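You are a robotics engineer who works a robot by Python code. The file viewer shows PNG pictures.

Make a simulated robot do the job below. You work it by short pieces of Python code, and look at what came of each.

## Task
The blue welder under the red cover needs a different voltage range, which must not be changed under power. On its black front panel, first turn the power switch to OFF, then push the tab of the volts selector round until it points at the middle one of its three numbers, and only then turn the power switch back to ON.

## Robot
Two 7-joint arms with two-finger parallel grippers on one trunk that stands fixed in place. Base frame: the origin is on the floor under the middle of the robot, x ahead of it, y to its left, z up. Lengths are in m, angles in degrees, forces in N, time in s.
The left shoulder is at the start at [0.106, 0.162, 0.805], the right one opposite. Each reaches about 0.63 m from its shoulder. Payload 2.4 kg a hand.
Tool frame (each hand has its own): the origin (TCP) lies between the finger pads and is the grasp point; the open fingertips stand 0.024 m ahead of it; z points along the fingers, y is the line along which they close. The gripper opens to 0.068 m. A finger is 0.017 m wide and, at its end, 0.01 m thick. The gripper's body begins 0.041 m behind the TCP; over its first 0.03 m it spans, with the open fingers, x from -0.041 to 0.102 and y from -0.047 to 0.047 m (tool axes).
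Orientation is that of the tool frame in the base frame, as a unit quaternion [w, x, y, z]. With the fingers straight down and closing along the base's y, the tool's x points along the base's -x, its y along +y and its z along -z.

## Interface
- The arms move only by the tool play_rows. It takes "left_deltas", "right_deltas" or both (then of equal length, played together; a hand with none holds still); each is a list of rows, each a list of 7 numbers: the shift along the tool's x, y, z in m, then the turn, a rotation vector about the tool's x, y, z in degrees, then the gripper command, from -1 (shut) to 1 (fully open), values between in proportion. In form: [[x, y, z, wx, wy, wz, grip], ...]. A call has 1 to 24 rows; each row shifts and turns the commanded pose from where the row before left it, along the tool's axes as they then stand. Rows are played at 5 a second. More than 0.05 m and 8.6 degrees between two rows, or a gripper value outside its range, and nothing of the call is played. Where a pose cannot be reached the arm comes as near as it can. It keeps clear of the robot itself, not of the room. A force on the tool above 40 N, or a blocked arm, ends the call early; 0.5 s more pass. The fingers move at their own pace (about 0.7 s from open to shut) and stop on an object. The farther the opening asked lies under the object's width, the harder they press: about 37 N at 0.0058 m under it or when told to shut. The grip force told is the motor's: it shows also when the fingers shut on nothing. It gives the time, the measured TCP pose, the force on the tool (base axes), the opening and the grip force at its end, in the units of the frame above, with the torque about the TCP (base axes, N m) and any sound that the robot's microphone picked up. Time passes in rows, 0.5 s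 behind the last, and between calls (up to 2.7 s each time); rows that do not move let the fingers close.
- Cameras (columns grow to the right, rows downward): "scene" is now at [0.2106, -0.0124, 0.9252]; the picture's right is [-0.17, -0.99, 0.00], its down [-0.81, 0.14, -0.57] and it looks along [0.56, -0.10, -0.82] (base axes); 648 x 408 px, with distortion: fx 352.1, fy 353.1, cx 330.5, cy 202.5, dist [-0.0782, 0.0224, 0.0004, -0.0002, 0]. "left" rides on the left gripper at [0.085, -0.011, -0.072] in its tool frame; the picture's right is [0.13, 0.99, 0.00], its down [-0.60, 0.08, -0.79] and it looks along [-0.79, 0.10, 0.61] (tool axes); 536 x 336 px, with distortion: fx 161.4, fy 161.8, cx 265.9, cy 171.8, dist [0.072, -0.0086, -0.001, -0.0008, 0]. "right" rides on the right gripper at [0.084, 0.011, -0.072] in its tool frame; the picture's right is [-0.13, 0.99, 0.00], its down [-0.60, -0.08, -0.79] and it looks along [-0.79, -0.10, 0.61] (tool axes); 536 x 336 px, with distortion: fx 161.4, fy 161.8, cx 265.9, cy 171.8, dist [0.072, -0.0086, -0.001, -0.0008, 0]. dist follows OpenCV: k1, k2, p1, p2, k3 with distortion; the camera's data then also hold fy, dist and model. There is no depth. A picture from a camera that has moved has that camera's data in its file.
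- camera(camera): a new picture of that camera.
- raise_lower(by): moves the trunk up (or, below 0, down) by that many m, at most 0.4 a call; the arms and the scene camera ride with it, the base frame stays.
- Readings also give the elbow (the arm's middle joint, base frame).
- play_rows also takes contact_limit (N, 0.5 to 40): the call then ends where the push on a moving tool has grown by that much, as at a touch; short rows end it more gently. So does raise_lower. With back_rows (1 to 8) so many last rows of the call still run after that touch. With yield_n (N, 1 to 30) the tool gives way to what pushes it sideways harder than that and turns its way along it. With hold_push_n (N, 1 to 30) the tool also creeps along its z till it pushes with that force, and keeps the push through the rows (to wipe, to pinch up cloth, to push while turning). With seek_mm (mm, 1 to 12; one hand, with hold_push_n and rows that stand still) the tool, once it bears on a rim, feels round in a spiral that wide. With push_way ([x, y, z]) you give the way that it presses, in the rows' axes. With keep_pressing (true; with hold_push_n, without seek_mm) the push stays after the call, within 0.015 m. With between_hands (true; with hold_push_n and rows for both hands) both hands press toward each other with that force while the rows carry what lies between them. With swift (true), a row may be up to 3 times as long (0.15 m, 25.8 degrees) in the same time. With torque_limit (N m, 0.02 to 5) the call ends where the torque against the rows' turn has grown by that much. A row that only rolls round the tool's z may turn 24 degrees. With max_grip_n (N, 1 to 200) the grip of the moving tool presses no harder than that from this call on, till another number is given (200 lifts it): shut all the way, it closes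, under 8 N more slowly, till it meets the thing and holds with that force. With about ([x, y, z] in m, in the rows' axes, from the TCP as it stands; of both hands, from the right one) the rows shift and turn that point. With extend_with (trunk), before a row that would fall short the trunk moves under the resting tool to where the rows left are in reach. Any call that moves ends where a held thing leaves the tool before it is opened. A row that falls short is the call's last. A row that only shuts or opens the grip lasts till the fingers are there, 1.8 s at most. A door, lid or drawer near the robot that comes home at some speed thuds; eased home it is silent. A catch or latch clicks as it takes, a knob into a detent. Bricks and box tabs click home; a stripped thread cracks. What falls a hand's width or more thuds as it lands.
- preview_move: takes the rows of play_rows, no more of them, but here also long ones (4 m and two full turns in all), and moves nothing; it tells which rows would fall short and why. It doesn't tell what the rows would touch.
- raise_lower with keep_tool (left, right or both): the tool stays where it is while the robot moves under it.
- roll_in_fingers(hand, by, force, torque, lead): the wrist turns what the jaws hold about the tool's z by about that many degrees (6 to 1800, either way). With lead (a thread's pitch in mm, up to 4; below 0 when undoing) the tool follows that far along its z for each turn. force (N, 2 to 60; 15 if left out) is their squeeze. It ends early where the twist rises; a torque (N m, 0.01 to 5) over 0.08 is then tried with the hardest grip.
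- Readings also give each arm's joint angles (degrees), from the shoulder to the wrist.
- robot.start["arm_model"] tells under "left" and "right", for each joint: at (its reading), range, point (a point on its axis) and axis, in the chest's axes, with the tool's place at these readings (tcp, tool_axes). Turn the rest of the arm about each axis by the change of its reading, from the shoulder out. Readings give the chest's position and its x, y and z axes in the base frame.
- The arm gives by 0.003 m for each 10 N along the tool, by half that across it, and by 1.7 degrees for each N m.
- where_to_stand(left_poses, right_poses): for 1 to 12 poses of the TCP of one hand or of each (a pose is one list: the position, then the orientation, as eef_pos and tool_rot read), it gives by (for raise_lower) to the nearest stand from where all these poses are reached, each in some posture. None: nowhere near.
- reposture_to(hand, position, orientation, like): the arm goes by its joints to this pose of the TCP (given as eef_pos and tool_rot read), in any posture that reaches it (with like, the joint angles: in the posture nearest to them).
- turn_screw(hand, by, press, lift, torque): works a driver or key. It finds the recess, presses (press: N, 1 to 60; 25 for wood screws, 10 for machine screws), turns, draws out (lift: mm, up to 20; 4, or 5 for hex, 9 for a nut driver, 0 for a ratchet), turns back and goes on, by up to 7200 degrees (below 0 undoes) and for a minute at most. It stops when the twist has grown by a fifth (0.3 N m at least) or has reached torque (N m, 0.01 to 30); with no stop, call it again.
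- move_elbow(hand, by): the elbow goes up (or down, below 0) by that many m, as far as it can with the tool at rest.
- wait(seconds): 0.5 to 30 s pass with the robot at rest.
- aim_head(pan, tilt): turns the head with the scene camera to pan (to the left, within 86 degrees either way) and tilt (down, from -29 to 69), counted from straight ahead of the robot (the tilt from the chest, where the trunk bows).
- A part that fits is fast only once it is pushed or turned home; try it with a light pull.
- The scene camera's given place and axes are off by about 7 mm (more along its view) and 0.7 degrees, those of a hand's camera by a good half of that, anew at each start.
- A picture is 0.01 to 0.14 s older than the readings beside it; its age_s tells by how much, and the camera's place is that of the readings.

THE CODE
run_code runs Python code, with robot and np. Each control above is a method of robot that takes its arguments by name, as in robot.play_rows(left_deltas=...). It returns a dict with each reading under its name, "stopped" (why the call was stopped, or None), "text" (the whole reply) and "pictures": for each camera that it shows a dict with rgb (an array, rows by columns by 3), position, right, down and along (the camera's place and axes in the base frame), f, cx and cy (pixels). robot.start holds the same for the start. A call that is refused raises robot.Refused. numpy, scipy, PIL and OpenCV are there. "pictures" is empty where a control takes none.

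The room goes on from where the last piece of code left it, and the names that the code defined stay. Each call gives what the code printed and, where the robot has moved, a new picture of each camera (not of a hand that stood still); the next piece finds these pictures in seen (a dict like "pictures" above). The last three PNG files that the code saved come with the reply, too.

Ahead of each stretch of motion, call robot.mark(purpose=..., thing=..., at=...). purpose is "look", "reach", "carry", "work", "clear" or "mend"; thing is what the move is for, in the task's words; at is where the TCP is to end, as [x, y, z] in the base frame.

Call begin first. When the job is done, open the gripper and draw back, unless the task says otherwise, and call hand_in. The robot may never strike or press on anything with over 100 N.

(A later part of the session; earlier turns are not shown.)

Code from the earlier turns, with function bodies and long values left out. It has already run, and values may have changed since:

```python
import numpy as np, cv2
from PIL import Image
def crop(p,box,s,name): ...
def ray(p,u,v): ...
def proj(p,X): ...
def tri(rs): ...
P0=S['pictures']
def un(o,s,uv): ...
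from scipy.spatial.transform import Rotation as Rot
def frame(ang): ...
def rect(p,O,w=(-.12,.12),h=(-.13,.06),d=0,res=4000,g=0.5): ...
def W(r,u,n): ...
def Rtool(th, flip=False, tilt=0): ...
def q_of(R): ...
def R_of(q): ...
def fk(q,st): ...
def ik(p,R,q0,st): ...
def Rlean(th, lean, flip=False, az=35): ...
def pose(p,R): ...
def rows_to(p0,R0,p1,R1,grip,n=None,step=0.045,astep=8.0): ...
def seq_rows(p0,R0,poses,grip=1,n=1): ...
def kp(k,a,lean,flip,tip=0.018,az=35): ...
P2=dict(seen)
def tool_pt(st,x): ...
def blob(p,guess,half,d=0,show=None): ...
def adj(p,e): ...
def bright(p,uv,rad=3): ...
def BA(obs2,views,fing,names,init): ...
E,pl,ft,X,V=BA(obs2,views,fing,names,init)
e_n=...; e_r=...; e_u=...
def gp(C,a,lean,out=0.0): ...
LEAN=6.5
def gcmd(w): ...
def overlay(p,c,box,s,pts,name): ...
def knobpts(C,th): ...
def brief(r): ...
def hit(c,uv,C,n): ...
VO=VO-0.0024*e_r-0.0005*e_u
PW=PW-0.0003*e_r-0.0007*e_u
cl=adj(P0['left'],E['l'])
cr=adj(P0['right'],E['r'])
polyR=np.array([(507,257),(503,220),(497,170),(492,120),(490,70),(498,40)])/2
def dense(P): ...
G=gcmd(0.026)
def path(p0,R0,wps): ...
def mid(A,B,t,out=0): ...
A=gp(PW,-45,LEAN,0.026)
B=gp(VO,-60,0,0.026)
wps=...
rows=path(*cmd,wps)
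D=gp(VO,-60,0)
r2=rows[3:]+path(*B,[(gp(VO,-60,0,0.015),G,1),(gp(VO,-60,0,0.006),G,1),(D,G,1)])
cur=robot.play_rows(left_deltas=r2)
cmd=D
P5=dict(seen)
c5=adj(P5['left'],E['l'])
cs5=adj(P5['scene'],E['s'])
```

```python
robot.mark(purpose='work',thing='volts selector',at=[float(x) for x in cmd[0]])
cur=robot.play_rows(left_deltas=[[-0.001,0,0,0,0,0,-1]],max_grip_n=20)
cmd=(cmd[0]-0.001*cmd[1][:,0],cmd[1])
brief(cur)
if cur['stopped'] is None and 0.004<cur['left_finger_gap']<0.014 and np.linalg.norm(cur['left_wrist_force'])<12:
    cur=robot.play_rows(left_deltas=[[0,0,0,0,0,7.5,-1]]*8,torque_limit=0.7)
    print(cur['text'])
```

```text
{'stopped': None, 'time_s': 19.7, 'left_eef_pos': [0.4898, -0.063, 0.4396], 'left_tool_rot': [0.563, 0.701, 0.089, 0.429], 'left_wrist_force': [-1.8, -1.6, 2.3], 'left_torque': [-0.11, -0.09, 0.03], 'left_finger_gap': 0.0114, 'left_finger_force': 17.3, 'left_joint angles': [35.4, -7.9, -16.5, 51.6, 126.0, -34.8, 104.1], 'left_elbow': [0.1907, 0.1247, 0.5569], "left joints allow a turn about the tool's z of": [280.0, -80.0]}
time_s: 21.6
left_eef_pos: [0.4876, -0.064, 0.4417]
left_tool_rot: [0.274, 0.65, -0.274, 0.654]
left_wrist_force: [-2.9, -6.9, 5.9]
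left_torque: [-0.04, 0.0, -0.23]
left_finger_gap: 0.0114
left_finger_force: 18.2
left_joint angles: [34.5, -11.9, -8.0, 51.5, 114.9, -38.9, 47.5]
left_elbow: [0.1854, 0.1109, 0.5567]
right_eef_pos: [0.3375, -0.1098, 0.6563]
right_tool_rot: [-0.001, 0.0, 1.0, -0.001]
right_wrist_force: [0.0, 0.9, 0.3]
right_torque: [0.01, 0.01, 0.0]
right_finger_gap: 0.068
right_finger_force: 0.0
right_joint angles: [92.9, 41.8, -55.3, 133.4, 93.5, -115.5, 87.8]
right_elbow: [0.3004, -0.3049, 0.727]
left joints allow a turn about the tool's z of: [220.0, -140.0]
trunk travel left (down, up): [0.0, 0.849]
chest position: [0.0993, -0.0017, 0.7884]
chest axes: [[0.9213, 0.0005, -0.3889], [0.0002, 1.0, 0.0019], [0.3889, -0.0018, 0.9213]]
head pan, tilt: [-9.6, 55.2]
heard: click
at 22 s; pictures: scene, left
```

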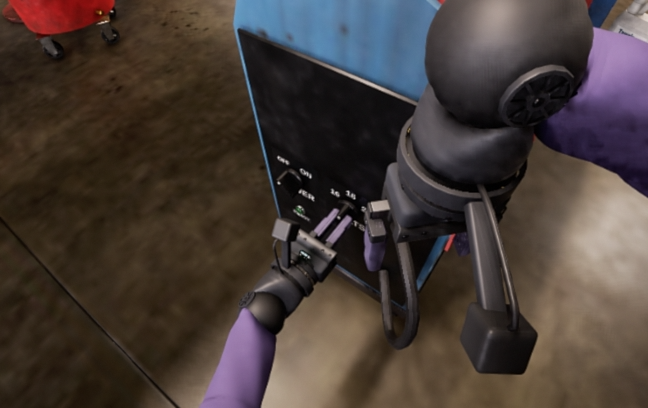

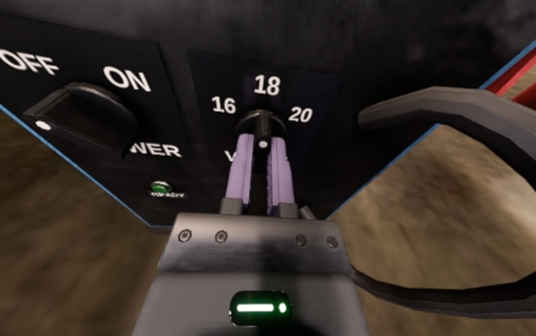

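```python
P6=dict(seen);st6=cur
cmd=(cmd[0],Rtool(0))
A=gp(VO,0,0,0.026);B=gp(PW,-45,LEAN,0.026);D=gp(PW,-45,LEAN)
r1=path(*cmd,[(cmd,G,1),(gp(VO,0,0,0.010),G,1),(A,G,1)])
ts=[0.12,0.30,0.48,0.66,0.84]
wps=[(mid(A,B,t,0.012*np.sin(np.pi*t)**0.6),G,1) for t in ts]+[(B,G,1),(gp(PW,-45,LEAN,0.015),G,1),(gp(PW,-45,LEAN,0.006),G,1),(D,G,1)]
r2=path(*A,wps)
print(max(np.linalg.norm(r[3:6]) for r in r2),robot.preview_move(left_deltas=r1+r2)['text'])
robot.mark(purpose='clear',thing='volts selector',at=[float(x) for x in A[0]])
cur=robot.play_rows(left_deltas=r1);print(cur['stopped'],cur['left_wrist_force'],cur['left_finger_gap'],cur.get('heard'))
assert cur['stopped'] is None
P7=dict(cur['pictures']);st7=cur
robot.mark(purpose='reach',thing='power switch',at=[float(x) for x in D[0]])
cur=robot.play_rows(left_deltas=r2);print(cur['text']);cmd=D;print(D[0],np.round(q_of(D[1]),3))
print(P7.keys())
```

```text
8.179717840103528 every row is in reach
None [0.2, 0.4, -0.1] 0.0263 None
time_s: 26.5
left_eef_pos: [0.5674, 0.0133, 0.4405]
left_tool_rot: [0.461, 0.739, 0.02, 0.491]
left_wrist_force: [-0.5, 0.3, -0.7]
left_torque: [-0.02, -0.06, -0.01]
left_finger_gap: 0.0263
left_finger_force: 0.0
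left_joint angles: [56.3, -0.7, -19.4, 25.9, 137.5, -39.2, 88.7]
left_elbow: [0.2643, 0.1516, 0.5947]
right_eef_pos: [0.3376, -0.1094, 0.6563]
right_tool_rot: [-0.001, 0.0, 1.0, -0.002]
right_wrist_force: [0.4, -0.2, 0.2]
right_torque: [0.01, -0.01, 0.0]
right_finger_gap: 0.068
right_finger_force: 0.1
right_joint angles: [92.9, 42.0, -55.1, 133.7, 93.7, -115.5, 88.0]
right_elbow: [0.2976, -0.3059, 0.7265]
left joints allow a turn about the tool's z of: [260.0, -90.0]
trunk travel left (down, up): [0.0, 0.849]
chest position: [0.101, 0.0008, 0.7864]
chest axes: [[0.9206, 0.0003, -0.3904], [0.0, 1.0, 0.0007], [0.3904, -0.0007, 0.9206]]
head pan, tilt: [-9.6, 55.2]
[0.56511546 0.01339634 0.44219869] [0.461 0.739 0.021 0.491]
dict_keys([])
at 27 s; pictures: scene, left
```

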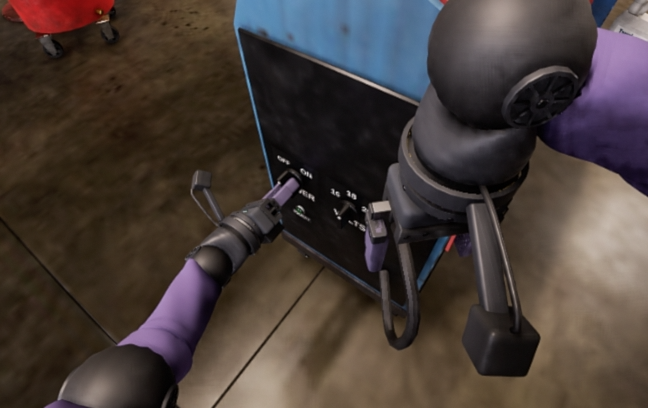

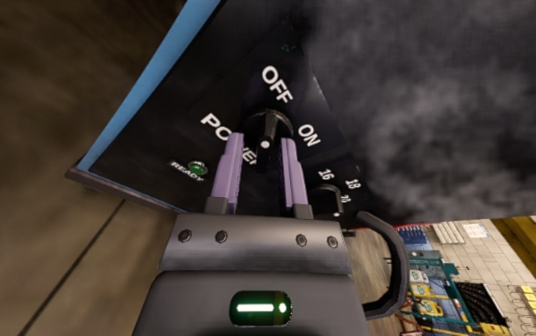

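```python
P8=dict(seen);st8=cur
c8=adj(P8['left'],E['l']);cs8=adj(P8['scene'],E['s'])
overlay(P8['left'],c8,(190,60,380,230),6,knobpts(PW,-45)+knobpts(VO,0)[:4],'a.png')
overlay(P8['scene'],cs8,(260,145,380,235),9,knobpts(VO,0)[:4],'b.png')
print(hit(c8,bright(P8['left'],(266,144),5),PW,0.031),hit(cs8,bright(P8['scene'],(339,217),2),VO,0.031))
c6=adj(P6['left'],E['l']);print(hit(c6,bright(P6['left'],(263,144),5),VO,0.031))
```

```text
(array([-0.0088,  0.0079]), -48.1) (array([0.0015, 0.0118]), 7.2)
(array([0.0028, 0.0121]), 13.0)
at 27 s; pictures: a.png, b.png
```

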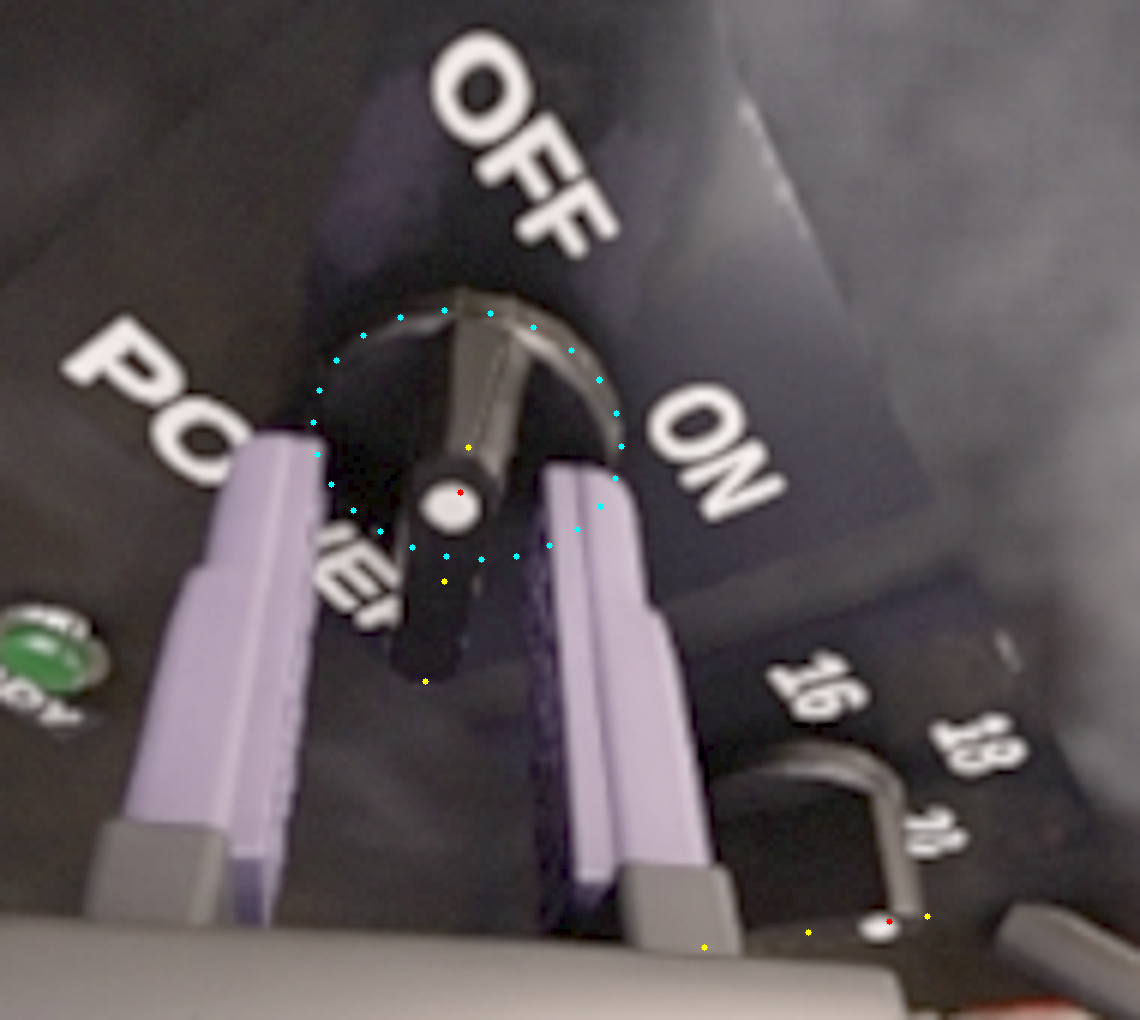

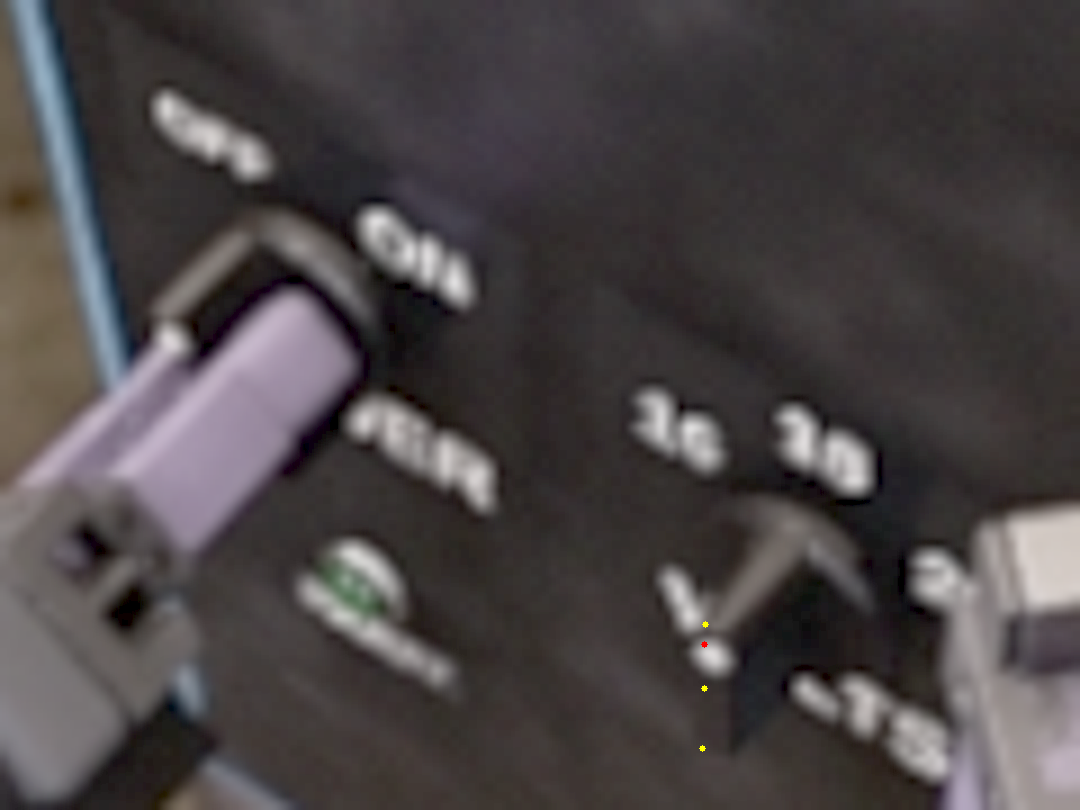

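```python
h0=hit(adj(P2['scene'],E['s']),bright(P2['scene'],un((220,140),7,(789,533)),2),VO,0.031)[0]
h1=hit(cs8,bright(P8['scene'],(339,217),2),VO,0.031)[0]
d=h1-h0;chord=np.degrees(np.arctan2(*d));print(h0,h1,d,'chord dir',chord,'(60 expected) len',np.linalg.norm(d))
assert abs(chord-60)<7 and 0.011<np.linalg.norm(d)<0.015
robot.mark(purpose='work',thing='power switch',at=[float(x) for x in cmd[0]])
cur=robot.play_rows(left_deltas=[[0,0.001,0,0,0,0,-1]],max_grip_n=20)
cmd=(cmd[0]+0.001*cmd[1][:,1],cmd[1])
brief(cur)
if cur['stopped'] is None and 0.004<cur['left_finger_gap']<0.015 and np.linalg.norm(cur['left_wrist_force'])<12:
    cur=robot.play_rows(left_deltas=[[0,0,0,0,0,9,-1]]*10,torque_limit=0.8)
    print(cur['text'])
```

```text
[-0.0104  0.0055] [0.0015 0.0118] [0.0119 0.0063] chord dir 62.10272896905237 (60 expected) len 0.01346476884316994
{'stopped': None, 'time_s': 28.6, 'left_eef_pos': [0.566, 0.0124, 0.4406], 'left_tool_rot': [0.464, 0.736, 0.018, 0.492], 'left_wrist_force': [-1.4, -1.9, 1.7], 'left_torque': [-0.08, -0.12, -0.22], 'left_finger_gap': 0.0115, 'left_finger_force': 18.1, 'left_joint angles': [55.2, -0.3, -19.9, 28.3, 137.0, -38.6, 89.9], 'left_elbow': [0.2615, 0.1515, 0.5894], "left joints allow a turn about the tool's z of": [270.0, -90.0]}
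time_s: 31.0
left_eef_pos: [0.5658, 0.0128, 0.4408]
left_tool_rot: [-0.023, 0.537, -0.509, 0.673]
left_wrist_force: [-2.6, -2.2, -0.4]
left_torque: [-0.07, -0.04, -0.03]
left_finger_gap: 0.0113
left_finger_force: 17.2
left_joint angles: [53.2, -2.7, -9.1, 31.3, 122.2, -39.2, 4.9]
left_elbow: [0.2569, 0.1495, 0.5875]
right_eef_pos: [0.3377, -0.1095, 0.6562]
right_tool_rot: [-0.001, 0.0, 1.0, -0.001]
right_wrist_force: [0.3, -0.5, -0.2]
right_torque: [-0.01, -0.01, 0.01]
right_finger_gap: 0.068
right_finger_force: 0.1
right_joint angles: [92.9, 42.0, -55.1, 133.7, 93.6, -115.5, 88.0]
right_elbow: [0.2976, -0.3059, 0.7265]
left joints allow a turn about the tool's z of: [180.0, -180.0]
trunk travel left (down, up): [0.0, 0.849]
chest position: [0.1008, 0.0006, 0.7864]
chest axes: [[0.9207, 0.0004, -0.3902], [0.0, 1.0, 0.001], [0.3902, -0.0009, 0.9207]]
head pan, tilt: [-9.6, 55.2]
heard: click
at 31 s; pictures: scene, left
```

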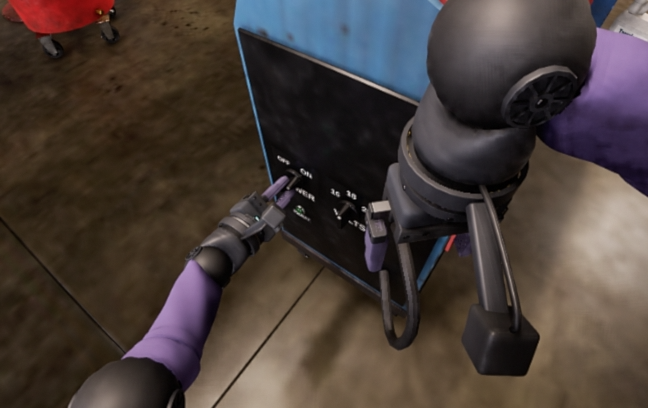

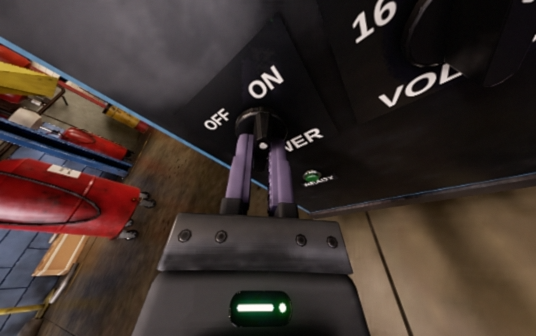

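```python
cmd=(cmd[0],Rlean(45,LEAN))
ends=[(cmd,G,1),(gp(PW,45,LEAN,0.012),G,1),(gp(PW,45,LEAN,0.04),0.4,1),(gp(PW,45,LEAN,0.08),1,1),(gp(PW,45,LEAN,0.115),1,1),(gp(PW,45,LEAN,0.13),1,1)]
rows=path(*cmd,ends);print(robot.preview_move(left_deltas=rows)['text'])
robot.mark(purpose='clear',thing='power switch',at=[float(x) for x in ends[-1][0][0]])
cur=robot.play_rows(left_deltas=rows);print(cur['text'])
```

```text
every row is in reach
time_s: 33.6
left_eef_pos: [0.4749, 0.1054, 0.4405]
left_tool_rot: [-0.021, 0.537, -0.507, 0.674]
left_wrist_force: [0.6, 0.1, -0.4]
left_torque: [-0.02, 0.0, 0.01]
left_finger_gap: 0.0678
left_finger_force: 0.1
left_joint angles: [24.5, 17.8, -12.7, 72.8, 125.8, -36.6, 20.2]
left_elbow: [0.1476, 0.2333, 0.5502]
right_eef_pos: [0.3375, -0.1089, 0.6564]
right_tool_rot: [-0.001, 0.0, 1.0, -0.002]
right_wrist_force: [0.3, -0.5, 0.0]
right_torque: [-0.03, 0.02, -0.01]
right_finger_gap: 0.068
right_finger_force: 0.0
right_joint angles: [92.8, 42.0, -55.2, 133.6, 93.6, -115.4, 87.9]
right_elbow: [0.2976, -0.3059, 0.7265]
left joints allow a turn about the tool's z of: [200.0, -170.0]
trunk travel left (down, up): [0.0, 0.849]
chest position: [0.1005, 0.0006, 0.7856]
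chest axes: [[0.921, 0.0001, -0.3895], [0.0, 1.0, 0.0001], [0.3895, 0.0, 0.921]]
head pan, tilt: [-9.6, 55.2]
at 34 s; pictures: scene, left
```

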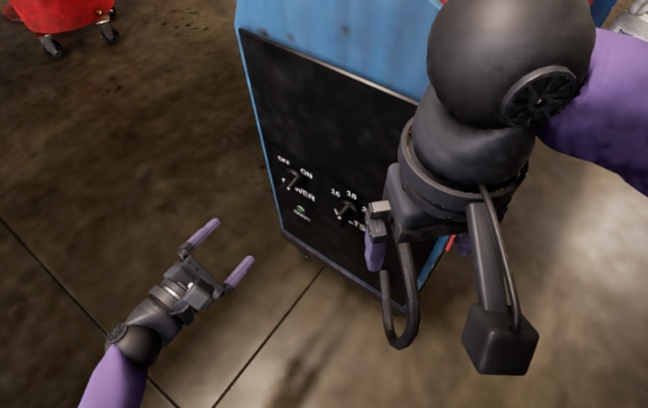

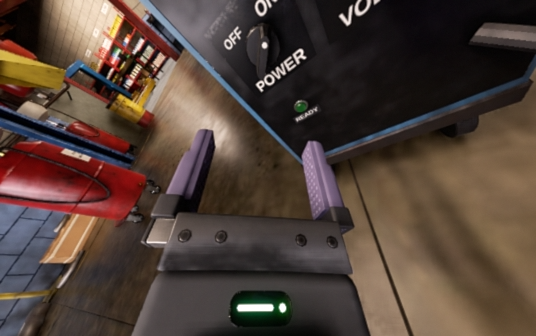

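```python
P9=dict(seen)
def big(p,box,s):
    im=Image.fromarray(p['rgb']).crop(box);im=im.resize((im.width*s,im.height*s),Image.BICUBIC)
    return ((np.array(im)/255.)**0.6*255).astype(np.uint8)
Image.fromarray(np.hstack([big(P2['scene'],(265,145,375,240),6),big(P9['scene'],(265,145,375,240),6)])).save('a.png')
cs9=adj(P9['scene'],E['s']);cs2=adj(P2['scene'],E['s'])
for nm,C,uv in (('power',PW,un((220,140),7,(479,340))),):
    print(nm,hit(cs2,bright(P2['scene'],uv,2),C,0.031),hit(cs9,bright(P9['scene'],uv,2),C,0.031))
print('volts',hit(cs9,bright(P9['scene'],(339,217),2),VO,0.031),h1)
for k,uv in (('20',None),):pass
g=lambda p:((p['rgb'].mean(2))[150:240,265:330]).astype(np.float32)
print(cv2.phaseCorrelate(g(P2['scene']),g(P9['scene'])))
```

```text
power (array([0.01 , 0.009]), 47.9) (array([0.0099, 0.0088]), 48.4)
volts (array([0.0017, 0.0123]), 7.8) [0.0015 0.0118]
((0.12268833347302888, 0.026040136092284172), 0.8000453943087731)
at 34 s; pictures: a.png
```

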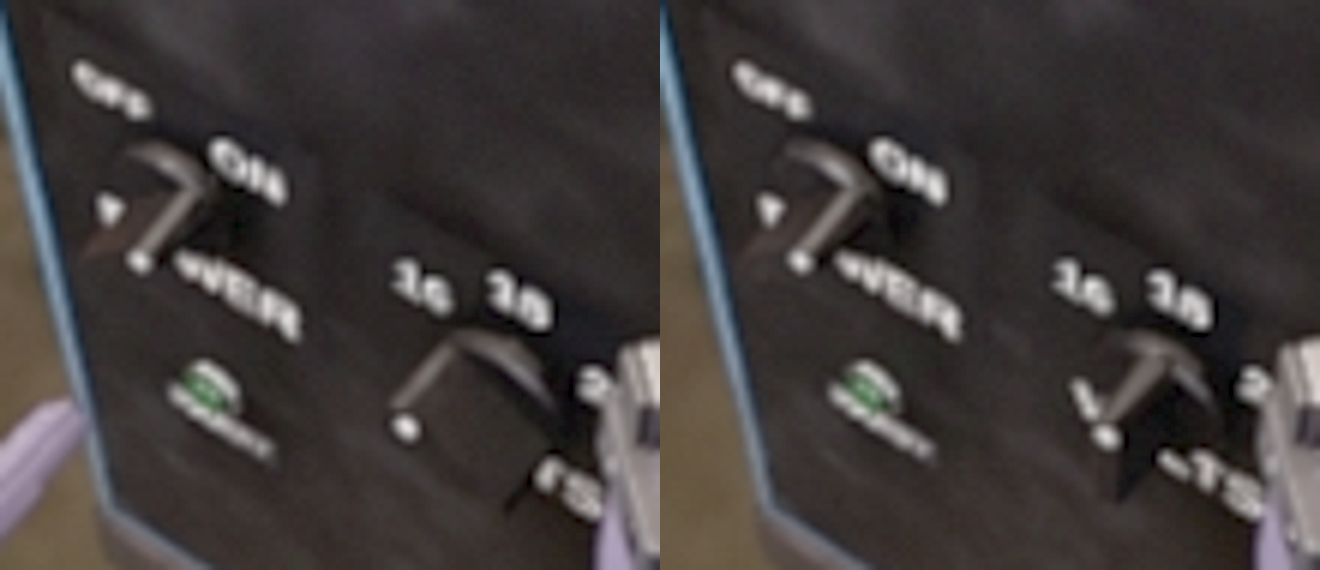

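Request:
hand_in()

```text
Handed in.
```

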